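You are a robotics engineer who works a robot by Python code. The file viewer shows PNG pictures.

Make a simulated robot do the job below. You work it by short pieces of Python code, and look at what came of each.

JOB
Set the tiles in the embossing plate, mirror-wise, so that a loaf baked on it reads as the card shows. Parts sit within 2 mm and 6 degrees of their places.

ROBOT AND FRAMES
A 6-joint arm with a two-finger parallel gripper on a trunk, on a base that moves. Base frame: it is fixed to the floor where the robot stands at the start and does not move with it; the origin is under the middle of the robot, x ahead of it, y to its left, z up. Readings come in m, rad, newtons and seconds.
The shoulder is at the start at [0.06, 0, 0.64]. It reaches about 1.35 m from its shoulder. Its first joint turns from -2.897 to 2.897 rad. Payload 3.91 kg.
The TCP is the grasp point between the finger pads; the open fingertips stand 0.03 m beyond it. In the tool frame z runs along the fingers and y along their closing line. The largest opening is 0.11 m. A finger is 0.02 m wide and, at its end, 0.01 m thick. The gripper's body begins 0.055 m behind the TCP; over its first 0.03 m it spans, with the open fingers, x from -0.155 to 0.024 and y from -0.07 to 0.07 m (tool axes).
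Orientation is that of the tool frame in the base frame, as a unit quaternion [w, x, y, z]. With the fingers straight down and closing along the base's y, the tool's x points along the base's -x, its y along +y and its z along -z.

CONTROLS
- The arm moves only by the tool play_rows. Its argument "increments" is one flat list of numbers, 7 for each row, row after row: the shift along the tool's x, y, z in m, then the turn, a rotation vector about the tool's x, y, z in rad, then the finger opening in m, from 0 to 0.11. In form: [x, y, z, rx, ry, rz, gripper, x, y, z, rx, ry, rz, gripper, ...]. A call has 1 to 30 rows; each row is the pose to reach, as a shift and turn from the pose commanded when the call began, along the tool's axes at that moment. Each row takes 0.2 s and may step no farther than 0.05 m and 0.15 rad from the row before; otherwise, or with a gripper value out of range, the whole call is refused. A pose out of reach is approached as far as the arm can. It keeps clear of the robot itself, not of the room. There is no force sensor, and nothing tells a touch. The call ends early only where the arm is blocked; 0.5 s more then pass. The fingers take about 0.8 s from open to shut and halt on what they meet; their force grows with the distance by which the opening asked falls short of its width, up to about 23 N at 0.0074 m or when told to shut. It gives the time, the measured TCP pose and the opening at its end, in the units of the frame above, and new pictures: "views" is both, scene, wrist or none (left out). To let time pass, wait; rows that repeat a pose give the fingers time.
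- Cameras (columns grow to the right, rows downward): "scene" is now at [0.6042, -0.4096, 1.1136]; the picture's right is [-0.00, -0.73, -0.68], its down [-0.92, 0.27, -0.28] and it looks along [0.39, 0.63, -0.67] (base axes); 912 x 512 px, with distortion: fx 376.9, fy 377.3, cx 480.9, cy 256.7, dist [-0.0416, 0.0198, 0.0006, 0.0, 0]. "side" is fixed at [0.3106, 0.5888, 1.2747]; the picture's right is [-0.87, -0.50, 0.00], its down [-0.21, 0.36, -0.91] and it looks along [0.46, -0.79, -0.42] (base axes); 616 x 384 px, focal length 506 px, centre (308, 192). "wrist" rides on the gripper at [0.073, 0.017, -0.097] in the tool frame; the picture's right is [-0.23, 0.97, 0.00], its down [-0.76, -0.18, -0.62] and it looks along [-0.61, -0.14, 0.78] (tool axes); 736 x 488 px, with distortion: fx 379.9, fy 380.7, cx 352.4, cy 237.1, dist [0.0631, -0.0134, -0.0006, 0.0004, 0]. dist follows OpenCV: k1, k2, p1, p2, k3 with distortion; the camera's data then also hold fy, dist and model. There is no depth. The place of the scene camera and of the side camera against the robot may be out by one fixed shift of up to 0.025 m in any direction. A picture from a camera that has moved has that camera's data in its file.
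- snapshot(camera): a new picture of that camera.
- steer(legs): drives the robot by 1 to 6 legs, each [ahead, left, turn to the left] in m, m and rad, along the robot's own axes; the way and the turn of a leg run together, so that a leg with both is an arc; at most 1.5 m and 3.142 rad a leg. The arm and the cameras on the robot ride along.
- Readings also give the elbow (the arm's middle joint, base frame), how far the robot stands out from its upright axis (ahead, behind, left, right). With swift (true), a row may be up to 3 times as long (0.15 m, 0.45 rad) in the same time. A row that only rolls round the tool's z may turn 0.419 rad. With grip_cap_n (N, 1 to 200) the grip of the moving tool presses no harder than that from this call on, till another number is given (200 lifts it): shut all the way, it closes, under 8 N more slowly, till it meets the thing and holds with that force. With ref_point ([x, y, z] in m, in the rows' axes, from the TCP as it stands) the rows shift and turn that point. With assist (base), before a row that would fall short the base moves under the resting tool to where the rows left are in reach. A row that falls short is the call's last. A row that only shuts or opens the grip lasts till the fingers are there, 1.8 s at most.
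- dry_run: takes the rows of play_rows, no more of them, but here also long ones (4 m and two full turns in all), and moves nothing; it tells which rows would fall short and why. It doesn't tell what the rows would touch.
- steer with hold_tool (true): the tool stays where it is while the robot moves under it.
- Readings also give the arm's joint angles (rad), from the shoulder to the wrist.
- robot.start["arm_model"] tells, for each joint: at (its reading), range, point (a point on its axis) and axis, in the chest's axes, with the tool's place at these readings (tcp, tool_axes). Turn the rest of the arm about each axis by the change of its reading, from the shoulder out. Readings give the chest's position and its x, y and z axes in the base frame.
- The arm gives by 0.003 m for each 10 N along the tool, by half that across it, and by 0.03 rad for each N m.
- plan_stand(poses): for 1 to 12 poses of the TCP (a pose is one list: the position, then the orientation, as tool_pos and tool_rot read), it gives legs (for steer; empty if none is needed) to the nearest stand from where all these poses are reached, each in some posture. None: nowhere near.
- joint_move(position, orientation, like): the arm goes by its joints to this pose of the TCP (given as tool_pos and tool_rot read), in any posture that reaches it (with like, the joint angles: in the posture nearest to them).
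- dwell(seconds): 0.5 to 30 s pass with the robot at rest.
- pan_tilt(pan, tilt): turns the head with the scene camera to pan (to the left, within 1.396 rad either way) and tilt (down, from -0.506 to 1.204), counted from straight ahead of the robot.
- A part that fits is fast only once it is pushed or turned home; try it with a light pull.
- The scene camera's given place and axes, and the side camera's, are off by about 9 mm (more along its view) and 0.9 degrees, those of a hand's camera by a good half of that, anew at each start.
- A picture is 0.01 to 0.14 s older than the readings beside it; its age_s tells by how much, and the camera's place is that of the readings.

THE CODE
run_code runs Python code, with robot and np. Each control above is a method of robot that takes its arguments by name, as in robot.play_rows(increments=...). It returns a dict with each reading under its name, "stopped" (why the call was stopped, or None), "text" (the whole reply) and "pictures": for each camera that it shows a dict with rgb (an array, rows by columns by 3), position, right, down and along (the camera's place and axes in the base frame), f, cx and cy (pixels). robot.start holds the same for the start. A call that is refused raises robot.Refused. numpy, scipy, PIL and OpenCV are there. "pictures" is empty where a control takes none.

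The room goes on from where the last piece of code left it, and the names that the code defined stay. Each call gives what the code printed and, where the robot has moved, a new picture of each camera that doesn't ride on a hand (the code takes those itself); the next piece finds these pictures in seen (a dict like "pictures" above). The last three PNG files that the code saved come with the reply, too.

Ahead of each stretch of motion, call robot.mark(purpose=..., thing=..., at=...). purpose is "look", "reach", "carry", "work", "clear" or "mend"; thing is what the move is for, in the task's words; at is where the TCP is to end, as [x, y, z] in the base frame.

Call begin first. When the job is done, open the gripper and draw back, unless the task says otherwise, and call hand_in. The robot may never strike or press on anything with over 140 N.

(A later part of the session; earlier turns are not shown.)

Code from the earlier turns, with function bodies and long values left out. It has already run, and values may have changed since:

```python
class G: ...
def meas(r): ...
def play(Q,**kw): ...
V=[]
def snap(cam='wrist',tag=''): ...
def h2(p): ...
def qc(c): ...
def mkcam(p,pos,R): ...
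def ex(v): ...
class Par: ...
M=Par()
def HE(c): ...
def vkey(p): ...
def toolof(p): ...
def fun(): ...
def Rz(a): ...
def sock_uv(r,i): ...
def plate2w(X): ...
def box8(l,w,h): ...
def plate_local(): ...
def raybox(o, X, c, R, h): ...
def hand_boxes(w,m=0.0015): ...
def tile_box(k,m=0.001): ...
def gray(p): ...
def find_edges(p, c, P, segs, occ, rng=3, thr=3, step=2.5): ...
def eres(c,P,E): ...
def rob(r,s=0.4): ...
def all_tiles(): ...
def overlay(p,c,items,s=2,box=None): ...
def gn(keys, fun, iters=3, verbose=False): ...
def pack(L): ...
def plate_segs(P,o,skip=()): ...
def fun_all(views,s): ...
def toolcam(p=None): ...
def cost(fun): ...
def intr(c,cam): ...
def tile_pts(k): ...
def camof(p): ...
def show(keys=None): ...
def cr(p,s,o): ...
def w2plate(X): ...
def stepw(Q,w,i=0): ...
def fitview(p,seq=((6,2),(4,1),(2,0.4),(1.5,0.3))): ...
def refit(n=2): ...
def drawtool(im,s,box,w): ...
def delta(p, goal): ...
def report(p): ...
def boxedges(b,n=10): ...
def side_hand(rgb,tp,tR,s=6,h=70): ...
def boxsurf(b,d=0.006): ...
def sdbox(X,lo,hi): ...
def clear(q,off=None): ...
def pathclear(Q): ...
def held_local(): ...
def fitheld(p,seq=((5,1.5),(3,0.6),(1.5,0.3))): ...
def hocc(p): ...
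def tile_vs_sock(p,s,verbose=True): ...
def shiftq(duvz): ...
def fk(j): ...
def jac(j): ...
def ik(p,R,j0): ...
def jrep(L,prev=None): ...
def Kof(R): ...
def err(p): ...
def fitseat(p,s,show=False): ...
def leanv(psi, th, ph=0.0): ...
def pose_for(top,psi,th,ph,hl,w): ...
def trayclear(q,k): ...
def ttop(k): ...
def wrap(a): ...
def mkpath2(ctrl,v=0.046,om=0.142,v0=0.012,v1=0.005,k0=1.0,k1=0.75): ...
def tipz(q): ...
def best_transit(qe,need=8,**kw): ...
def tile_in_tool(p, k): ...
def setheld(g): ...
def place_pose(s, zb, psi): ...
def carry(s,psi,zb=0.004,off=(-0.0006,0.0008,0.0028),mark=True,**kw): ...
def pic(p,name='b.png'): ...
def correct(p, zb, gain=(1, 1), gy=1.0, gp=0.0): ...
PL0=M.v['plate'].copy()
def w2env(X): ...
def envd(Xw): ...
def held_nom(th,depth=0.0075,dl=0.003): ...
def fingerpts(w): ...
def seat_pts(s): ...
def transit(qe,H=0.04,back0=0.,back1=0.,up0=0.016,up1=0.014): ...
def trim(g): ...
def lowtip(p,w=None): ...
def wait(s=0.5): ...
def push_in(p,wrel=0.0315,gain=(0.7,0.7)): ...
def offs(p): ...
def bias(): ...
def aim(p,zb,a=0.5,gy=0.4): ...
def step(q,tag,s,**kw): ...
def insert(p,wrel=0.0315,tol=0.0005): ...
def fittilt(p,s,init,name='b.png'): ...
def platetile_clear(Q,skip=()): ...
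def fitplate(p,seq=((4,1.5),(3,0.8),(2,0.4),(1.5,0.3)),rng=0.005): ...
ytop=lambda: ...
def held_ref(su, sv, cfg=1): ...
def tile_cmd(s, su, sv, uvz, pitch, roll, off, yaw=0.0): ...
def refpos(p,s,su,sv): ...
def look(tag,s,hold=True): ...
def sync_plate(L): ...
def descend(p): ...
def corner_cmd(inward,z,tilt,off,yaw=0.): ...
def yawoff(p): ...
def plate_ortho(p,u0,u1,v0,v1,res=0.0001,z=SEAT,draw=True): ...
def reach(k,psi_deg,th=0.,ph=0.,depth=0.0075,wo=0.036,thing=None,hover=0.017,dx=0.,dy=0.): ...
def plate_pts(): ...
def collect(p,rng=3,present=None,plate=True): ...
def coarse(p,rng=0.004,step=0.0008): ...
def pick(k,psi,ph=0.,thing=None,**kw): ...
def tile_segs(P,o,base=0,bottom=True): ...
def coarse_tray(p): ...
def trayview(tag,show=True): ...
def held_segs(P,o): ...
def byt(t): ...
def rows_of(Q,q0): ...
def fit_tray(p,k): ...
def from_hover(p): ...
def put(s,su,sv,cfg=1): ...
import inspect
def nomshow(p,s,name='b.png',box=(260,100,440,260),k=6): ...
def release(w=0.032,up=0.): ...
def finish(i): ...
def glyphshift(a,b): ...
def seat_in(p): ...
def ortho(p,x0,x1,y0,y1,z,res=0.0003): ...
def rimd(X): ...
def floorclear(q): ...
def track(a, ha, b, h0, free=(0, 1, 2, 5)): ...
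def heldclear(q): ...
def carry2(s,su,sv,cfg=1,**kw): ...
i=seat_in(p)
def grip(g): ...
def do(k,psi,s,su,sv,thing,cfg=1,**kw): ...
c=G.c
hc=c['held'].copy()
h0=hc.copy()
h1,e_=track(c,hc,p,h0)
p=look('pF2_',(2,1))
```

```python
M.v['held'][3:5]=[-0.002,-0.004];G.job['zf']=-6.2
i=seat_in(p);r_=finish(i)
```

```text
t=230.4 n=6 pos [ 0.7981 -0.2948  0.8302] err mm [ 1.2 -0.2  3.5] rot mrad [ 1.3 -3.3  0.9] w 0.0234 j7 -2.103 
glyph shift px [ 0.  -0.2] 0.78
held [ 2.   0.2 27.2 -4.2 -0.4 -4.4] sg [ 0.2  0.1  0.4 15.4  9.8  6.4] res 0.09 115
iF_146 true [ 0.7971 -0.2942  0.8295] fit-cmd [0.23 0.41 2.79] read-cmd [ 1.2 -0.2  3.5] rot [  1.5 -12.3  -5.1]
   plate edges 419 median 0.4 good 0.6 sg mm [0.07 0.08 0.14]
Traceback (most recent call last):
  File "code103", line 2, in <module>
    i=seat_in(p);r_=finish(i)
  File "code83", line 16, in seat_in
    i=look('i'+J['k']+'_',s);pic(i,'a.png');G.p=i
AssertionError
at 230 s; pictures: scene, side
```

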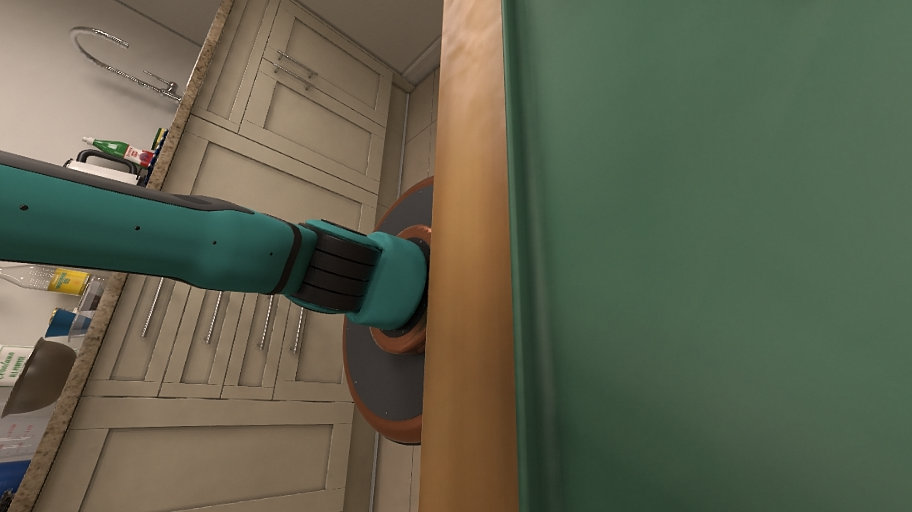

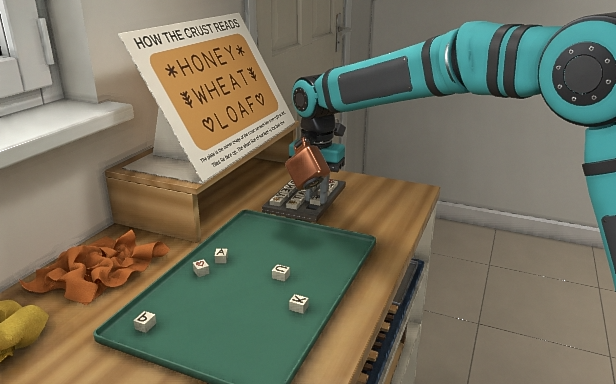

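```python
iF=V[-1];pic(iF,'a.png')
try:
    i=look('iF2_',(2,1))
except AssertionError: i=V[-1];print('poor again')
pic(i,'b.png');print(iF.get('age_s'),i.get('age_s'))
```

```text
held [ 2.   0.2 27.2 -3.8 -0.1 -4.2] sg [ 0.2  0.1  0.4 15.3  9.8  6.4] res 0.09 116
iF2_147 true [ 0.7971 -0.2942  0.8295] fit-cmd [0.23 0.4  2.79] read-cmd [ 1.2 -0.2  3.5] rot [  1.9 -12.3  -4.9]
   plate edges 423 median 0.4 good 0.57 sg mm [0.07 0.08 0.14]
poor again
0.052 0.052
at 230 s; pictures: a.png, b.png
```

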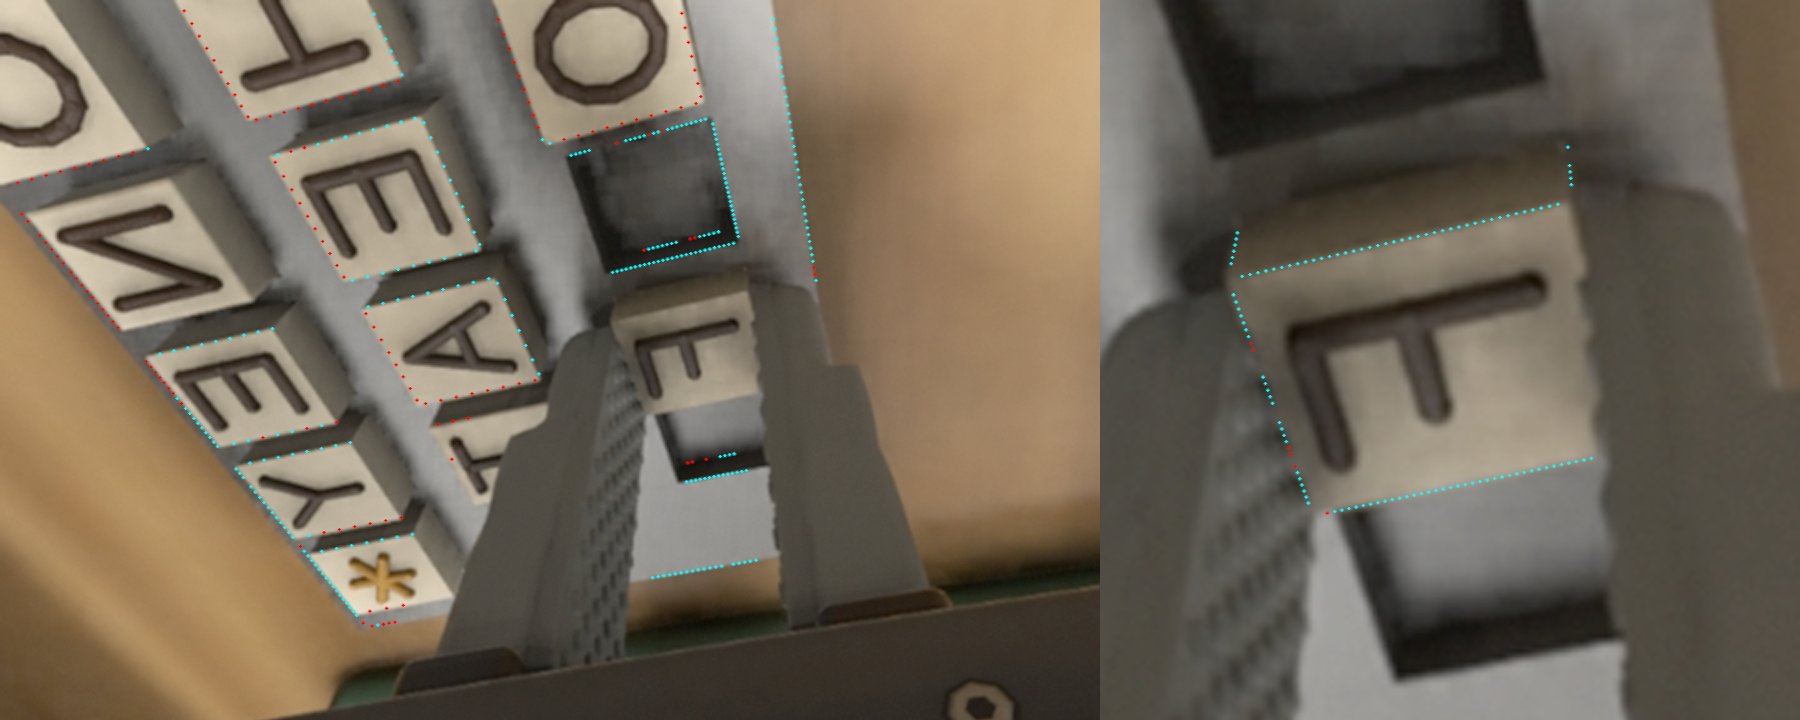

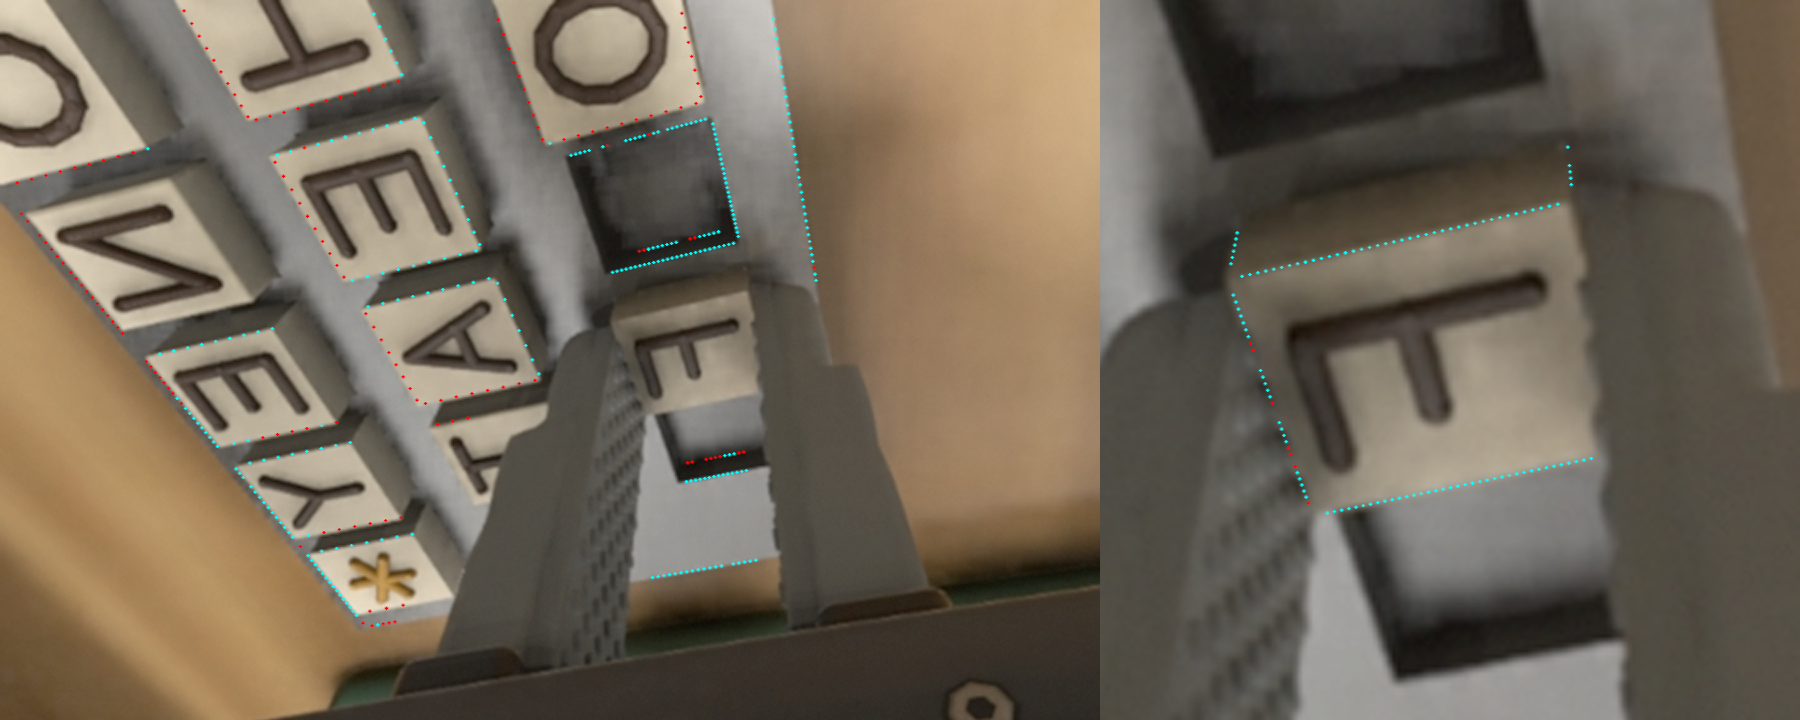

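```python
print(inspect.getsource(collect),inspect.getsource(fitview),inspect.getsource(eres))
P=w2plate(plate_pts());E=i['Ep'];print(M.v['pdim']);print(E[:3])
```

```text
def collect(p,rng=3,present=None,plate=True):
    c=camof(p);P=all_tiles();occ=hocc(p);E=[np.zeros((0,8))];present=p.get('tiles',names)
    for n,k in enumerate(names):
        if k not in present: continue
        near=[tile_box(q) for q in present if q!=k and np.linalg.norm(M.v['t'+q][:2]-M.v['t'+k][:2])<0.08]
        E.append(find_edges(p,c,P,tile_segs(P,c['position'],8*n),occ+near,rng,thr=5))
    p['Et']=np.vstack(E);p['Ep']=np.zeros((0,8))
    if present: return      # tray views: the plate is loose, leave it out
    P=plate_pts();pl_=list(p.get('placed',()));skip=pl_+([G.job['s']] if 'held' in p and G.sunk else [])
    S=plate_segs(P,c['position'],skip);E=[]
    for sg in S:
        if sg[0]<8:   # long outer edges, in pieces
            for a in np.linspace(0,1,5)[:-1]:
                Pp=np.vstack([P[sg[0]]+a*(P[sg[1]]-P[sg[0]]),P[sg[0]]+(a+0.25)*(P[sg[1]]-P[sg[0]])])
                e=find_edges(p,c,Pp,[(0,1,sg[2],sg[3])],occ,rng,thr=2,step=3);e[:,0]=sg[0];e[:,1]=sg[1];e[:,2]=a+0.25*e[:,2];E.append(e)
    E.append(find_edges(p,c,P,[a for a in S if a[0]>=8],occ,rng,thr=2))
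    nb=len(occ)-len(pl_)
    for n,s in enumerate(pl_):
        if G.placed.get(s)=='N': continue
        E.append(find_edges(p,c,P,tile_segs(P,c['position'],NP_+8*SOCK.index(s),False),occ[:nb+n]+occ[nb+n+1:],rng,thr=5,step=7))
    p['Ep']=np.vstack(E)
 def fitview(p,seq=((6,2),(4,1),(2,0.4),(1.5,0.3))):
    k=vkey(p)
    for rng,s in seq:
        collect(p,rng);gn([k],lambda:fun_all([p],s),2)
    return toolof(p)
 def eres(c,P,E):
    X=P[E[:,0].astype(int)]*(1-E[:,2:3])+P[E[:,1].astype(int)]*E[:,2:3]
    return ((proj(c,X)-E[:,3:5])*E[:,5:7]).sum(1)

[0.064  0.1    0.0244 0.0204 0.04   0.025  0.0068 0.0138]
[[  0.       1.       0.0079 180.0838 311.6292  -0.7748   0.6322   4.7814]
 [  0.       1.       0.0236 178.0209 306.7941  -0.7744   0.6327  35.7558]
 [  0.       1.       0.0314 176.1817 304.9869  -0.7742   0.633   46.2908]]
at 230 s; pictures: none, as the robot has not moved
```

```python
_collect0=collect
def collect(p,rng=3,present=None,plate=True):
    _collect0(p,rng)
    E=p['Ep']
    if len(E):
        P=w2plate(plate_pts());X=P[E[:,0].astype(int)]*(1-E[:,2:3])+P[E[:,1].astype(int)]*E[:,2:3]
        cu=w2plate(camof(p)['position'])[0]
        if cu<-0.02: p['Ep']=E[~((E[:,0]<8)&(X[:,0]>0.06))]
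i=look('iF3_',(2,1));pic(i,'a.png');G.p=i
assert i['B'][4:,2].max()<-0.003 and max(abs(i['ang']))<2
r_=finish(i)
```

```text
held [ 2.   0.2 27.3 -4.5 -0.5 -4.3] sg [ 0.2  0.1  0.4 15.4  9.8  6.4] res 0.1 116
iF3_148 true [ 0.7975 -0.2942  0.8292] fit-cmd [0.64 0.38 2.51] read-cmd [ 1.2 -0.2  3.5] rot [3.3 4.5 2.7]
   plate edges 396 median 0.25 good 0.84 sg mm [0.06 0.07 0.1 ]
tile bottom centre - socket (u,v,z mm) [-0.73 -0.77 -4.97] yaw,pitch(far up),roll [ 0.15 -0.37  0.03]
t=231.1 n=1 pos [ 0.7976 -0.2945  0.8288] err mm [0.7 0.1 2.1] rot mrad [ 2.6 -1.7  0.9] w 0.0312 j7 -2.103 
rF_149 true [ 0.7971 -0.2943  0.8283] fit-cmd [0.21 0.24 1.61] read-cmd [0.7 0.1 2.1] rot [2.4 5.7 2.6]
   plate edges 450 median 0.21 good 0.84 sg mm [0.06 0.06 0.1 ]
seat (2, 1) uvz mm [-0.15 -0.23 -0.27] deg [ 0.4 -0.9 -0.6] sg [0.1 0.3 0.5] 132
plate now from start (mm, deg) [-31.5   0.7] 1.44
at 231 s; pictures: scene, side, a.png, b.png
```

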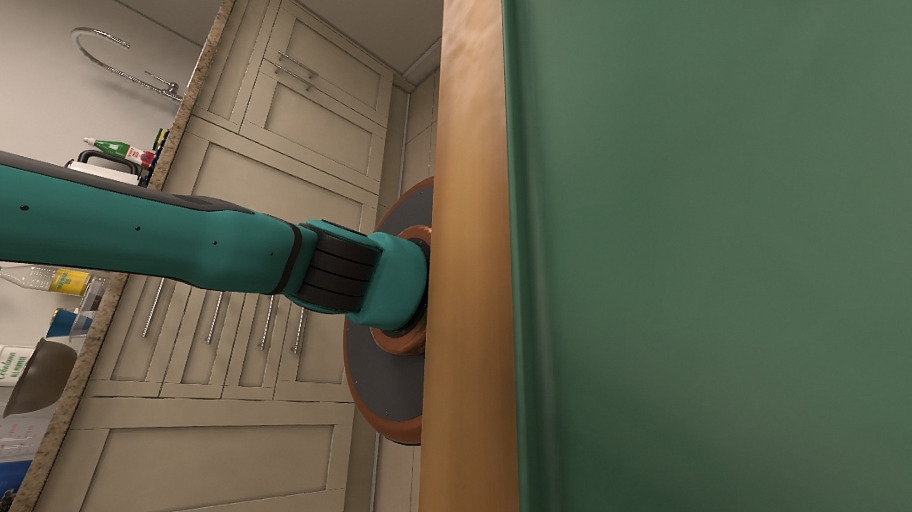

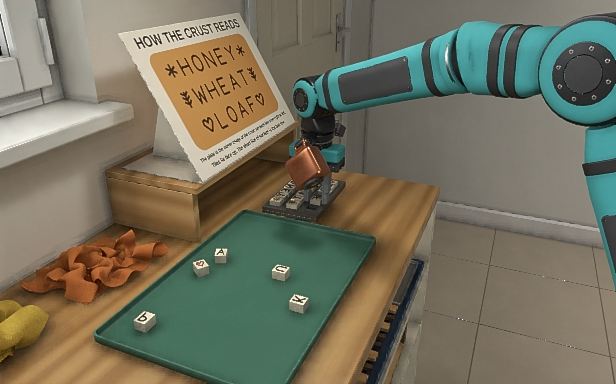

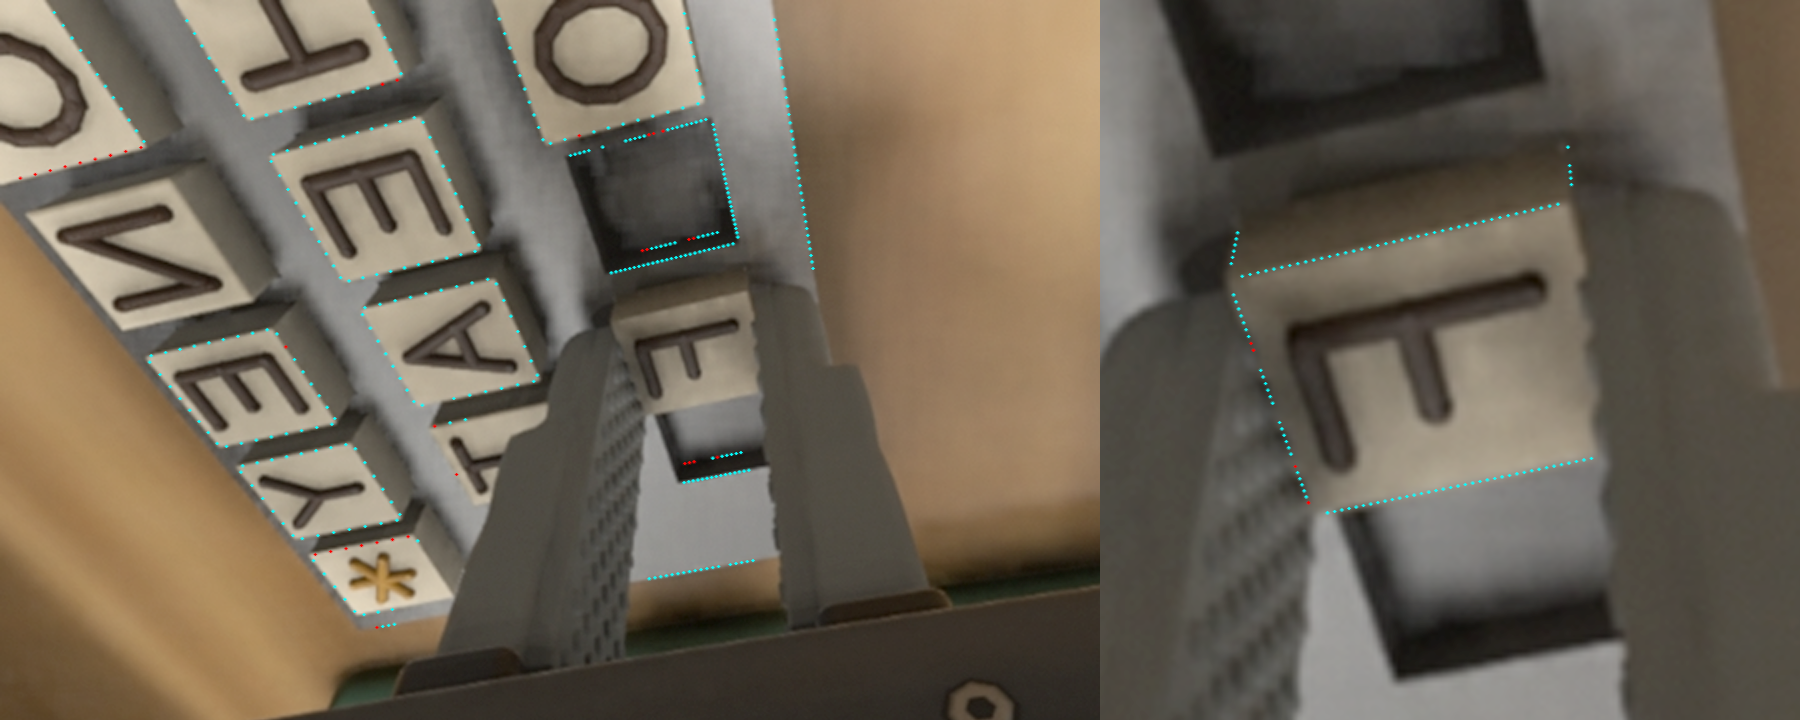

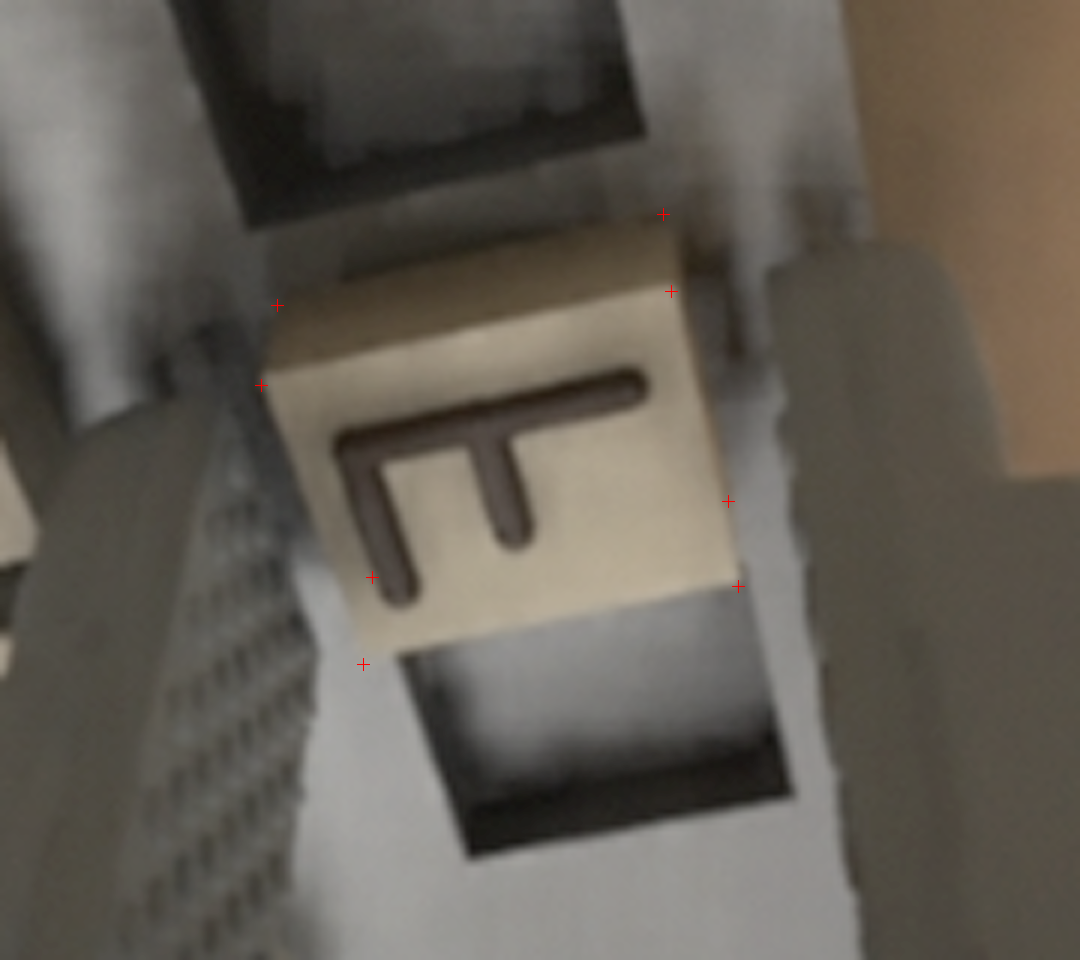

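```python
r_=do('he1',63,(2,0),1,-1,'heart tile')
```

```text
transit rows 11 clear mid (32.9, 'body') all (32.9, 'body') back (0, 0)
t=234.4 n=11 pos [0.8432 0.0338 0.8421] err mm [ 0.1 -0.8  2.7] rot mrad [ 2.7 -0.7 -3.7] w 0.0362 j7 -1.049 
hhe1_150 true [0.8421 0.0342 0.8417] fit-cmd [-0.97 -0.43  2.35] read-cmd [ 0.1 -0.8  2.7] rot [ 2.4 -0.2 -3.8]
   tray edges 227 median 0.07 good 0.96 sg [0.21 0.2  0.28]
he1 moved vs map mm/deg [ 0. -0. -0.] top in tool [-0.8  -0.33 42.36] n 191 res 0.09
finger room (21.8, 'A2') shelf (43.9, 'body')
t=235.4 n=3 pos [0.8427 0.0365 0.8242] err mm [-1.   1.2  1.9] rot mrad [ 2.7 -0.7 -2.8] w 0.0362 j7 -1.047 
ghe1_151 true [0.8437 0.0358 0.8248] fit-cmd [-0.08  0.47  2.41] read-cmd [-1.   1.2  1.9] rot [ 2.1 -0.6 -2.6]
   tray edges 255 median 0.06 good 1.0 sg [0.18 0.17 0.22]
he1 moved vs map mm/deg [-0.  0. -0.] top in tool [ 1.25  0.36 25.37] n 201 res 0.06
want [ 0.  0. 25.]
held prior [ 1.2  0.  25.4  0.5  2.2  0. ]
t=236.3 n=1 pos [0.8431 0.0364 0.8242] err mm [-0.6  1.1  1.9] rot mrad [ 0.   0.  -2.8] w 0.0231 j7 -1.047 
held [ 1.6 -0.1 25.3  6.3  2.2 -2.9] sg [ 0.1  0.1  0.1 11.3  3.1  6.3] res 0.11 180
transit rows 11 clear mid (30.3, 'body') all (30.3, 'body') back (0, 0)
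fingers to set tiles 6.7
t=239.7 n=11 pos [ 0.7999 -0.2723  0.8372] err mm [1.6 0.1 0.9] rot mrad [ 3.6  3.2 -4.4] w 0.0231 j7 -2.093 
held [ 1.7 -0.  25.3  6.6  1.8 -3.7] sg [0.1 0.1 0.3 9.2 3.3 5.6] res 0.1 129
phe1_153 true [ 0.7998 -0.2733  0.8366] fit-cmd [ 1.51 -0.84  0.28] read-cmd [1.6 0.1 0.9] rot [ 5.1  5.5 -2.9]
   plate edges 366 median 0.19 good 0.82 sg mm [0.08 0.07 0.11]
tile bottom centre - socket (u,v,z mm) [ 0.56 -0.31  4.66] yaw,pitch(far up),roll [ 0.23 -6.23  6.35]
low corner [ 12.32 -10.11   1.42]
carry shift [-0.2  0. ] 0.87
t=241.4 n=6 pos [ 0.7921 -0.2682  0.829 ] err mm [-1.2  0.4  3.4] rot mrad [ 0.5 -5.2  0.4] w 0.0231 j7 -2.075 
glyph shift px [0. 0.] 0.98
held [ 1.8 -0.1 25.3  7.1  2.4 -3.8] sg [0.1 0.1 0.2 4.7 4.3 4. ] res 0.16 131
ihe1_154 true [ 0.7935 -0.2691  0.829 ] fit-cmd [ 0.18 -0.51  3.38] read-cmd [-1.2  0.4  3.4] rot [-0.2 -2.9 -1.3]
   plate edges 309 median 0.16 good 0.84 sg mm [0.07 0.09 0.12]
tile bottom centre - socket (u,v,z mm) [-0.42  0.05 -3.19] yaw,pitch(far up),roll [ 0.01  0.2  -0.07]
slip in grip [ 0.1 -0.  -0.   0.6  0.6 -0.1] edge points 131
t=241.9 n=1 pos [ 0.7925 -0.269   0.8281] err mm [-0.8 -0.4  2.5] rot mrad [-1.7  4.5  0.4] w 0.0313 j7 -2.072 
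rhe1_155 true [ 0.7932 -0.2683  0.8278] fit-cmd [-0.16  0.37  2.16] read-cmd [-0.8 -0.4  2.5] rot [ 0.3  8.2 -1.7]
   plate edges 345 median 0.16 good 0.84 sg mm [0.06 0.09 0.11]
seat (2, 0) uvz mm [ 0.03 -0.02 -0.16] deg [ 0.4 -0.1  0. ] sg [0.1 0.3 0.5] 134
plate now from start (mm, deg) [-31.9   1. ] 1.55
at 242 s; pictures: scene, side, c.png, a.png, b.png
```

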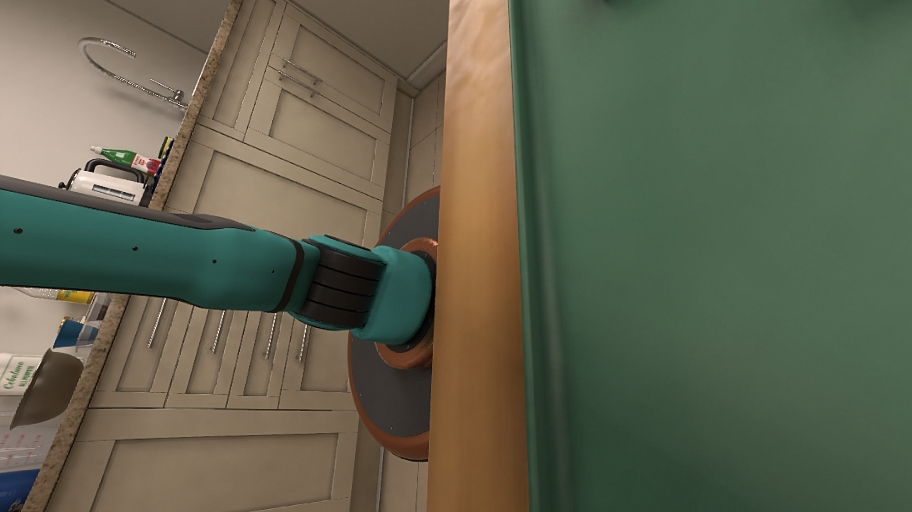

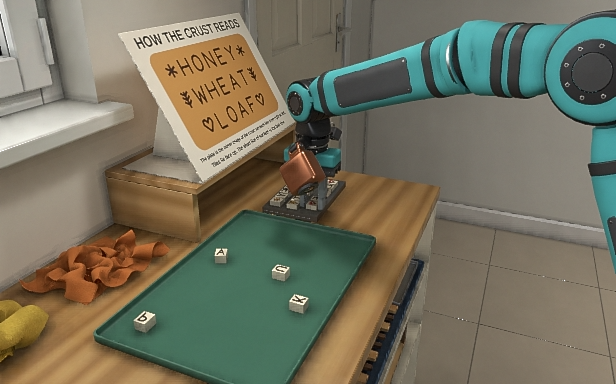

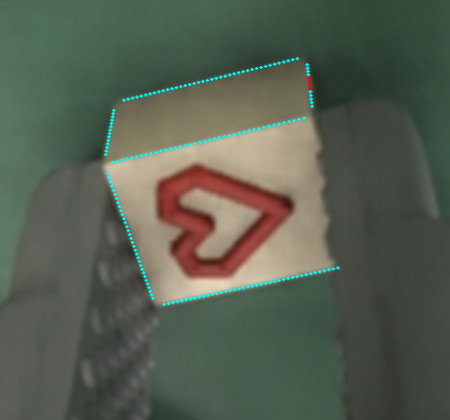

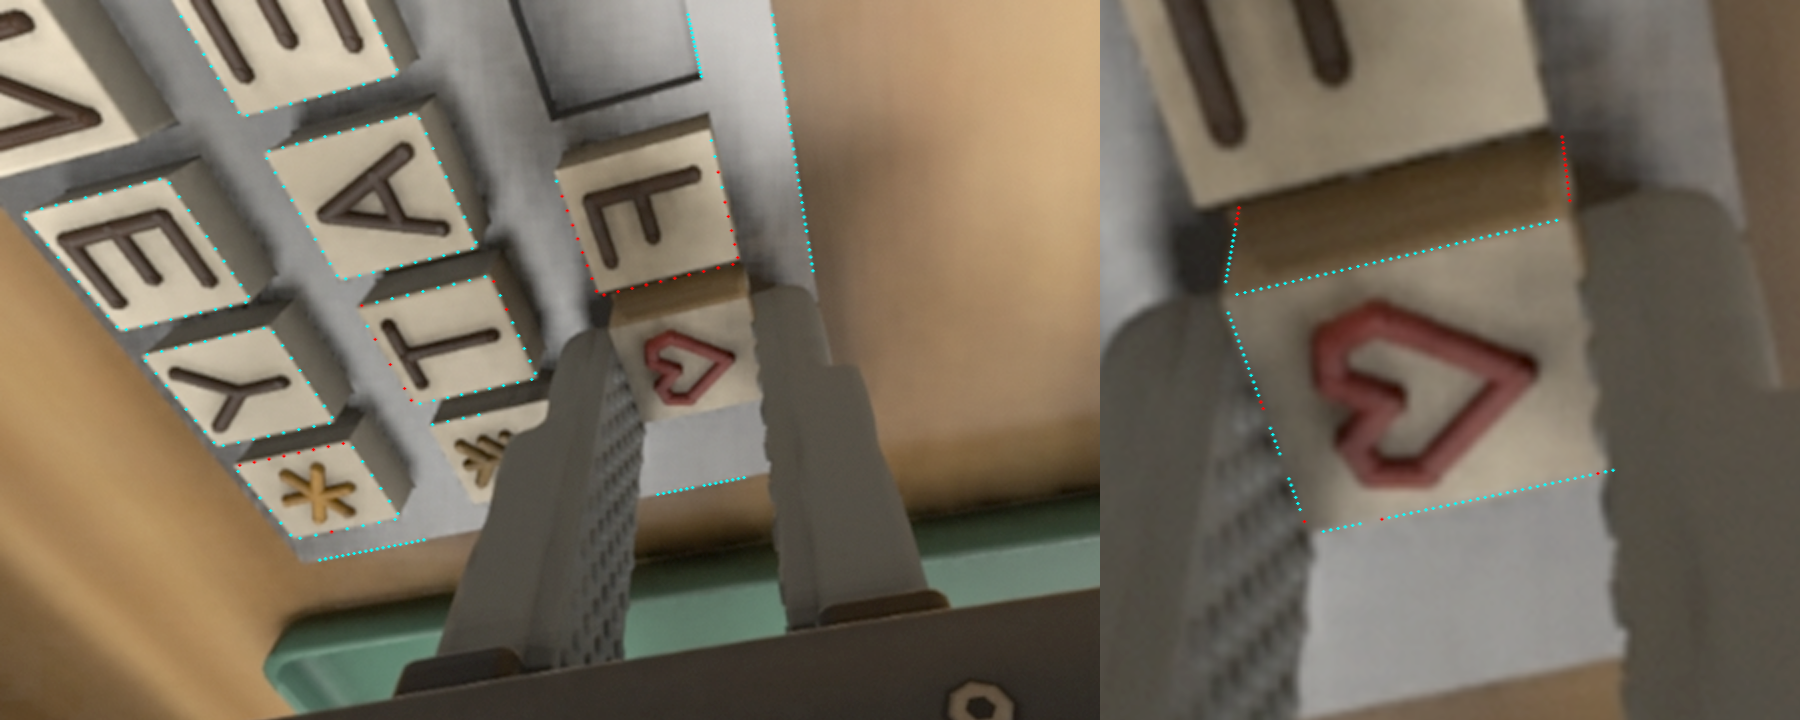

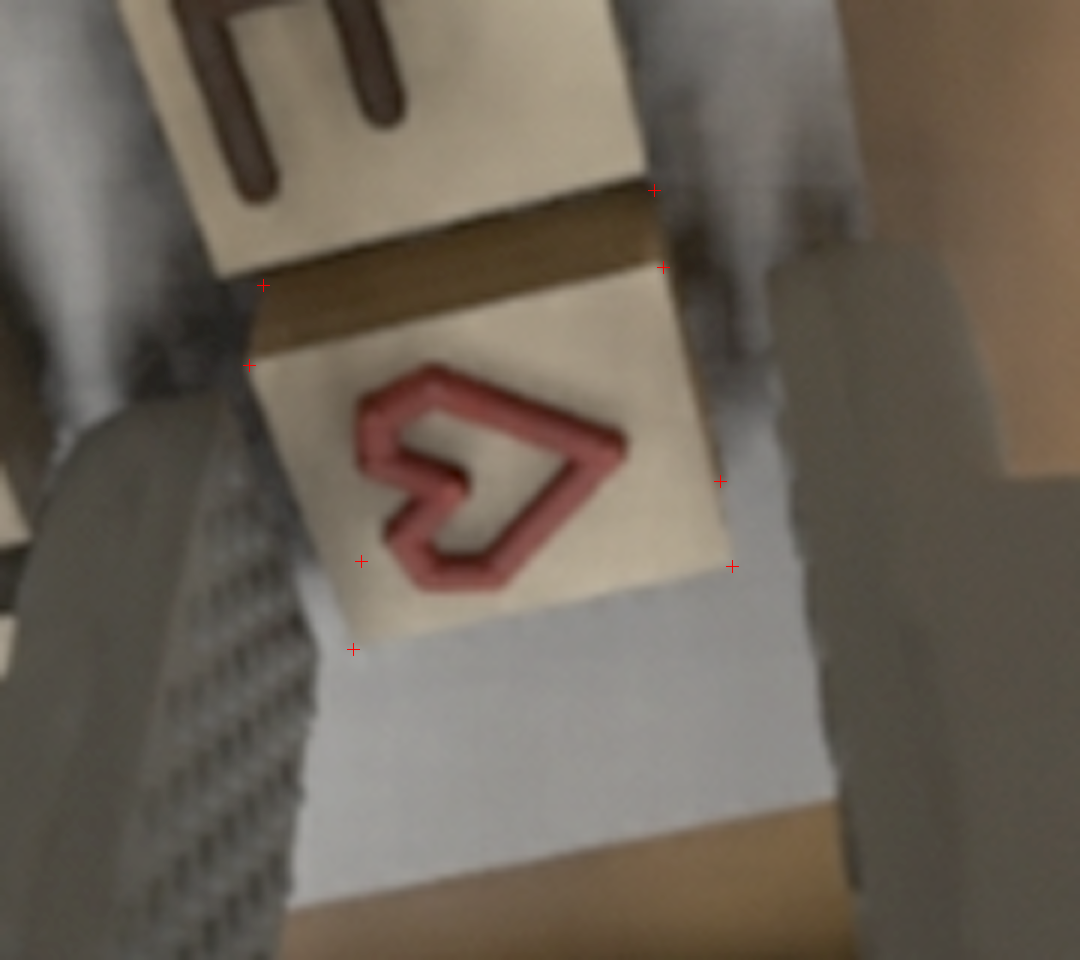

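```python
c=pick('A2',33,thing='tile A');p=carry2((2,2),1,-1,1);G.p=p;G.job['zf']=-6.2
lc=refpos(p,(2,2),1,-1);assert abs(lc[0]-11.05)<3.3 and abs(lc[1]+9.05)<3.3 and lc[2]>0.3
sh,sc=glyphshift(c,p);print('carry shift',sh,sc)
assert np.median(abs(eres(toolcam(),held_local(),p['Eh'])))<0.3 or (np.hypot(*sh)<0.5 and sc>0.75),'held fit'
i=seat_in(p);print(lowtip(i))
```

```text
transit rows 12 clear mid (35.3, 'body') all (24.0, 'body') back (0, 0)
t=245.2 n=12 pos [ 0.8385 -0.0147  0.8403] err mm [0.1 0.1 0.9] rot mrad [3.3 3.  0.8] w 0.0361 j7 -0.586 
hA2_156 true [ 0.8384 -0.0146  0.8402] fit-cmd [-0.01  0.23  0.8 ] read-cmd [0.1 0.1 0.9] rot [3.2 3.3 0.8]
   tray edges 117 median 0.08 good 0.97 sg [0.3  0.25 0.42]
A2 moved vs map mm/deg [-0. -0. -0.] top in tool [ 0.16  0.03 40.8 ] n 193 res 0.09
finger room (89.8, 'U') shelf (24.0, 'body')
t=246.2 n=3 pos [ 0.8383 -0.0142  0.8246] err mm [0.2 0.6 1.8] rot mrad [3.3 3.  0.9] w 0.0361 j7 -0.586 
gA2_157 true [ 0.8382 -0.0144  0.8242] fit-cmd [0.11 0.37 1.43] read-cmd [0.2 0.6 1.8] rot [3.2 3.1 0.9]
   tray edges 126 median 0.06 good 1.0 sg [0.28 0.22 0.34]
A2 moved vs map mm/deg [ 0. -0. -0.] top in tool [ 0.15 -0.16 24.86] n 200 res 0.06
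want [ 0.  0. 25.]
held prior [ 0.1  0.  24.9  4.3 -0.9  0. ]
t=247.6 n=1 pos [ 0.838  -0.0141  0.8251] err mm [-0.1  0.7  2.3] rot mrad [-4.4  0.8  0.9] w 0.0232 j7 -0.581 
held [ 0.1  0.  24.9  2.8 -0.9  1.2] sg [ 0.1  0.1  0.1 11.2  3.1  6.3] res 0.11 174
transit rows 12 clear mid (30.5, 'body') all (24.2, 'body') back (0, 0)
fingers to set tiles 5.2
t=251.1 n=12 pos [ 0.8048 -0.3234  0.8394] err mm [-0.9 -0.4  3.7] rot mrad [ 1.   1.  -1.9] w 0.0232 j7 -2.149 
held [ 0.1 -0.  25.   5.5  0.   0.6] sg [0.1 0.1 0.3 9.4 3.3 5.4] res 0.11 139
pA2_159 true [ 0.8048 -0.3229  0.8381] fit-cmd [-0.93  0.08  2.37] read-cmd [-0.9 -0.4  3.7] rot [ 2.1  5.3 -5.6]
   plate edges 351 median 0.24 good 0.81 sg mm [0.08 0.07 0.1 ]
tile bottom centre - socket (u,v,z mm) [-1.58  0.94  6.59] yaw,pitch(far up),roll [ 0.03 -6.11  6.1 ]
low corner [10.15 -8.91  3.41]
carry shift [0.2 0. ] 0.9
t=252.6 n=6 pos [ 0.8026 -0.3198  0.8272] err mm [0.1 0.6 2.7] rot mrad [-4.8 -5.9 -1.5] w 0.0232 j7 -2.135 
glyph shift px [0. 0.] 0.98
held [ 0.1  0.  25.   5.1 -2.   1.2] sg [0.1 0.1 0.2 4.7 4.3 3.9] res 0.11 122
iA2_160 true [ 0.8012 -0.32    0.8269] fit-cmd [-1.35  0.44  2.42] read-cmd [0.1 0.6 2.7] rot [-2.7  1.5 -1.4]
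   plate edges 339 median 0.23 good 0.78 sg mm [0.06 0.07 0.12]
tile bottom centre - socket (u,v,z mm) [-0.45 -0.08 -5.09] yaw,pitch(far up),roll [ 0.04 -0.13 -0.02]
slip in grip [ 0.   0.  -0.  -0.4 -2.   0.7] edge points 122
0.0030960443113065006
at 253 s; pictures: scene, side, c.png, a.png
```

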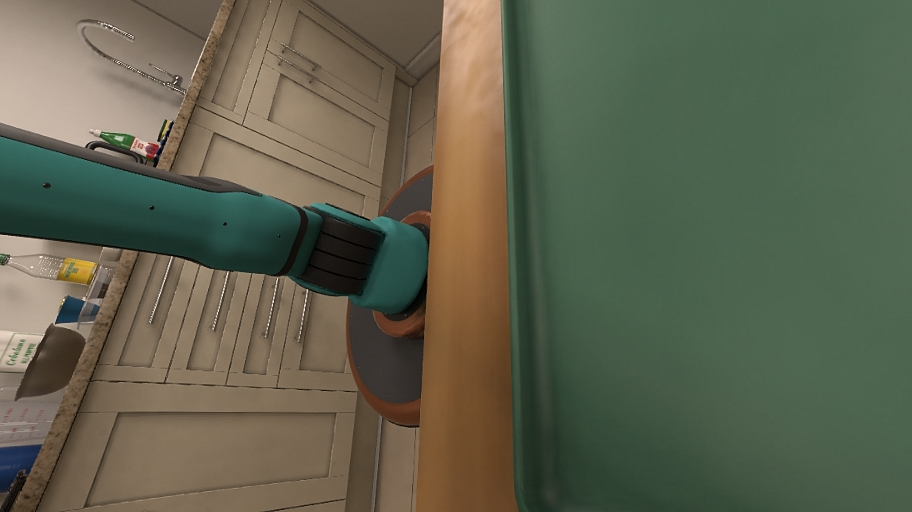

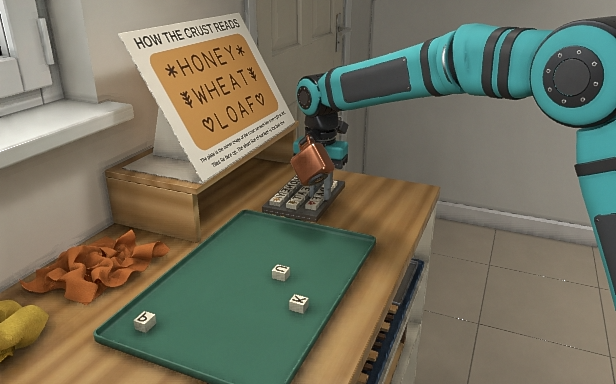

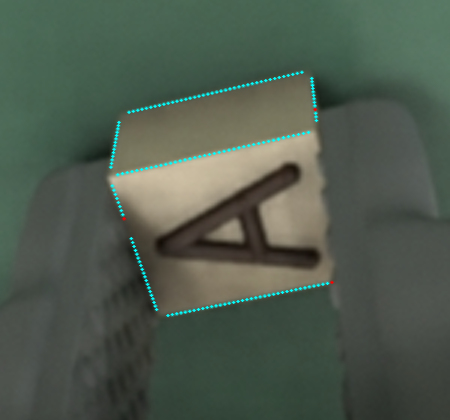

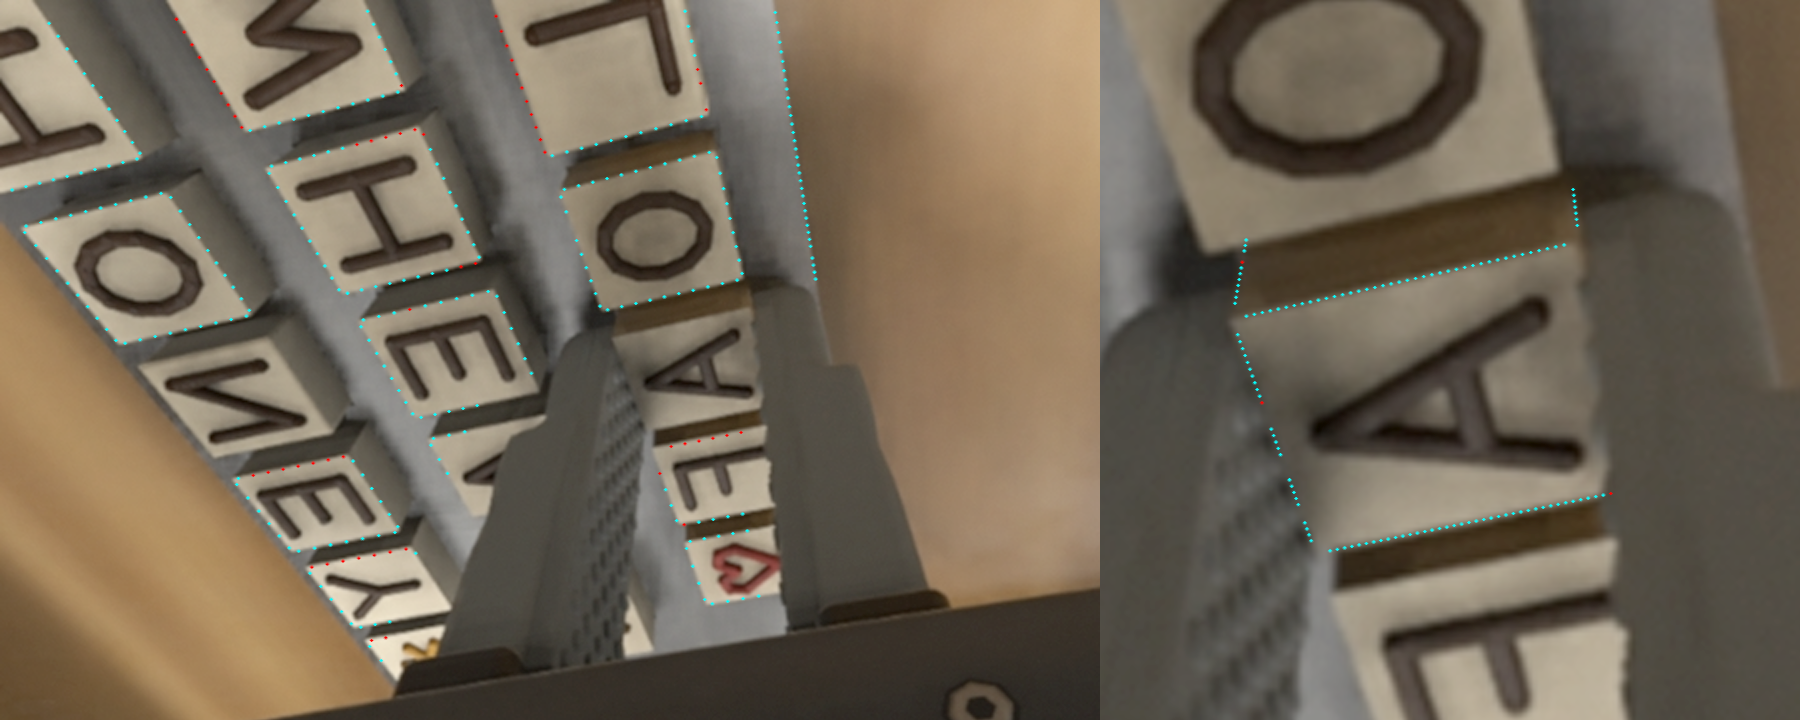

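```python
sync_plate([i]);PLb=M.v['plate'].copy()
M.v['plate'][:]=PL0
q=tile_cmd((2,2),0,0,(0.7,0,-5.6),0,0,np.array([-0.0002,0.0002,0.0022]))
print('move mm',((q-G.q)[:3]*1e3).round(1),'yaw',np.degrees(q[3]-G.q[3]).round(2),'lean',(q-G.q)[4:6].round(4))
Q=mkpath2([G.q,q],v=0.008,v0=0.003,v1=0.002);print(len(Q),pathclear(Q));assert pathclear(Q)[0]>10 and abs(q[2]-G.q[2])<0.0012
robot.mark(purpose='work',thing='embossing plate',at=[float(a) for a in q[:3]])
play(Q)
print('glyph shift',glyphshift(i,snap('wrist','tmp')));V.pop()
i2=look('back_',(2,2));pic(i2,'a.png');sync_plate([i2]);print(lowtip(i2))
```

```text
plate now from start (mm, deg) [-30.7   0.8] 1.55
move mm [31.9  4.7  0.5] yaw -1.67 lean [-0.0018 -0.0006]
6 (53.7, 'body')
t=254.3 n=6 pos [ 0.8328 -0.3144  0.8266] err mm [-1.6  1.4  1.6] rot mrad [3.4 5.1 3.6] w 0.0232 j7 -2.089 
glyph shift (array([0., 0.]), 0.99)
held [ 0.1  0.  25.   4.6 -1.9  1.7] sg [0.1 0.1 0.2 4.6 4.3 3.9] res 0.11 126
back_161 true [ 0.8342 -0.3161  0.827 ] fit-cmd [-0.25 -0.3   2.02] read-cmd [-1.6  1.4  1.6] rot [2.6 9.8 6.2]
   plate edges 345 median 0.18 good 0.91 sg mm [0.06 0.07 0.11]
tile bottom centre - socket (u,v,z mm) [ 0.19 -0.32 -4.94] yaw,pitch(far up),roll [ 0.33 -0.57  0.22]
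plate now from start (mm, deg) [-0.5  1.1] -0.15
0.0031077183910198647
at 254 s; pictures: scene, side, a.png
```

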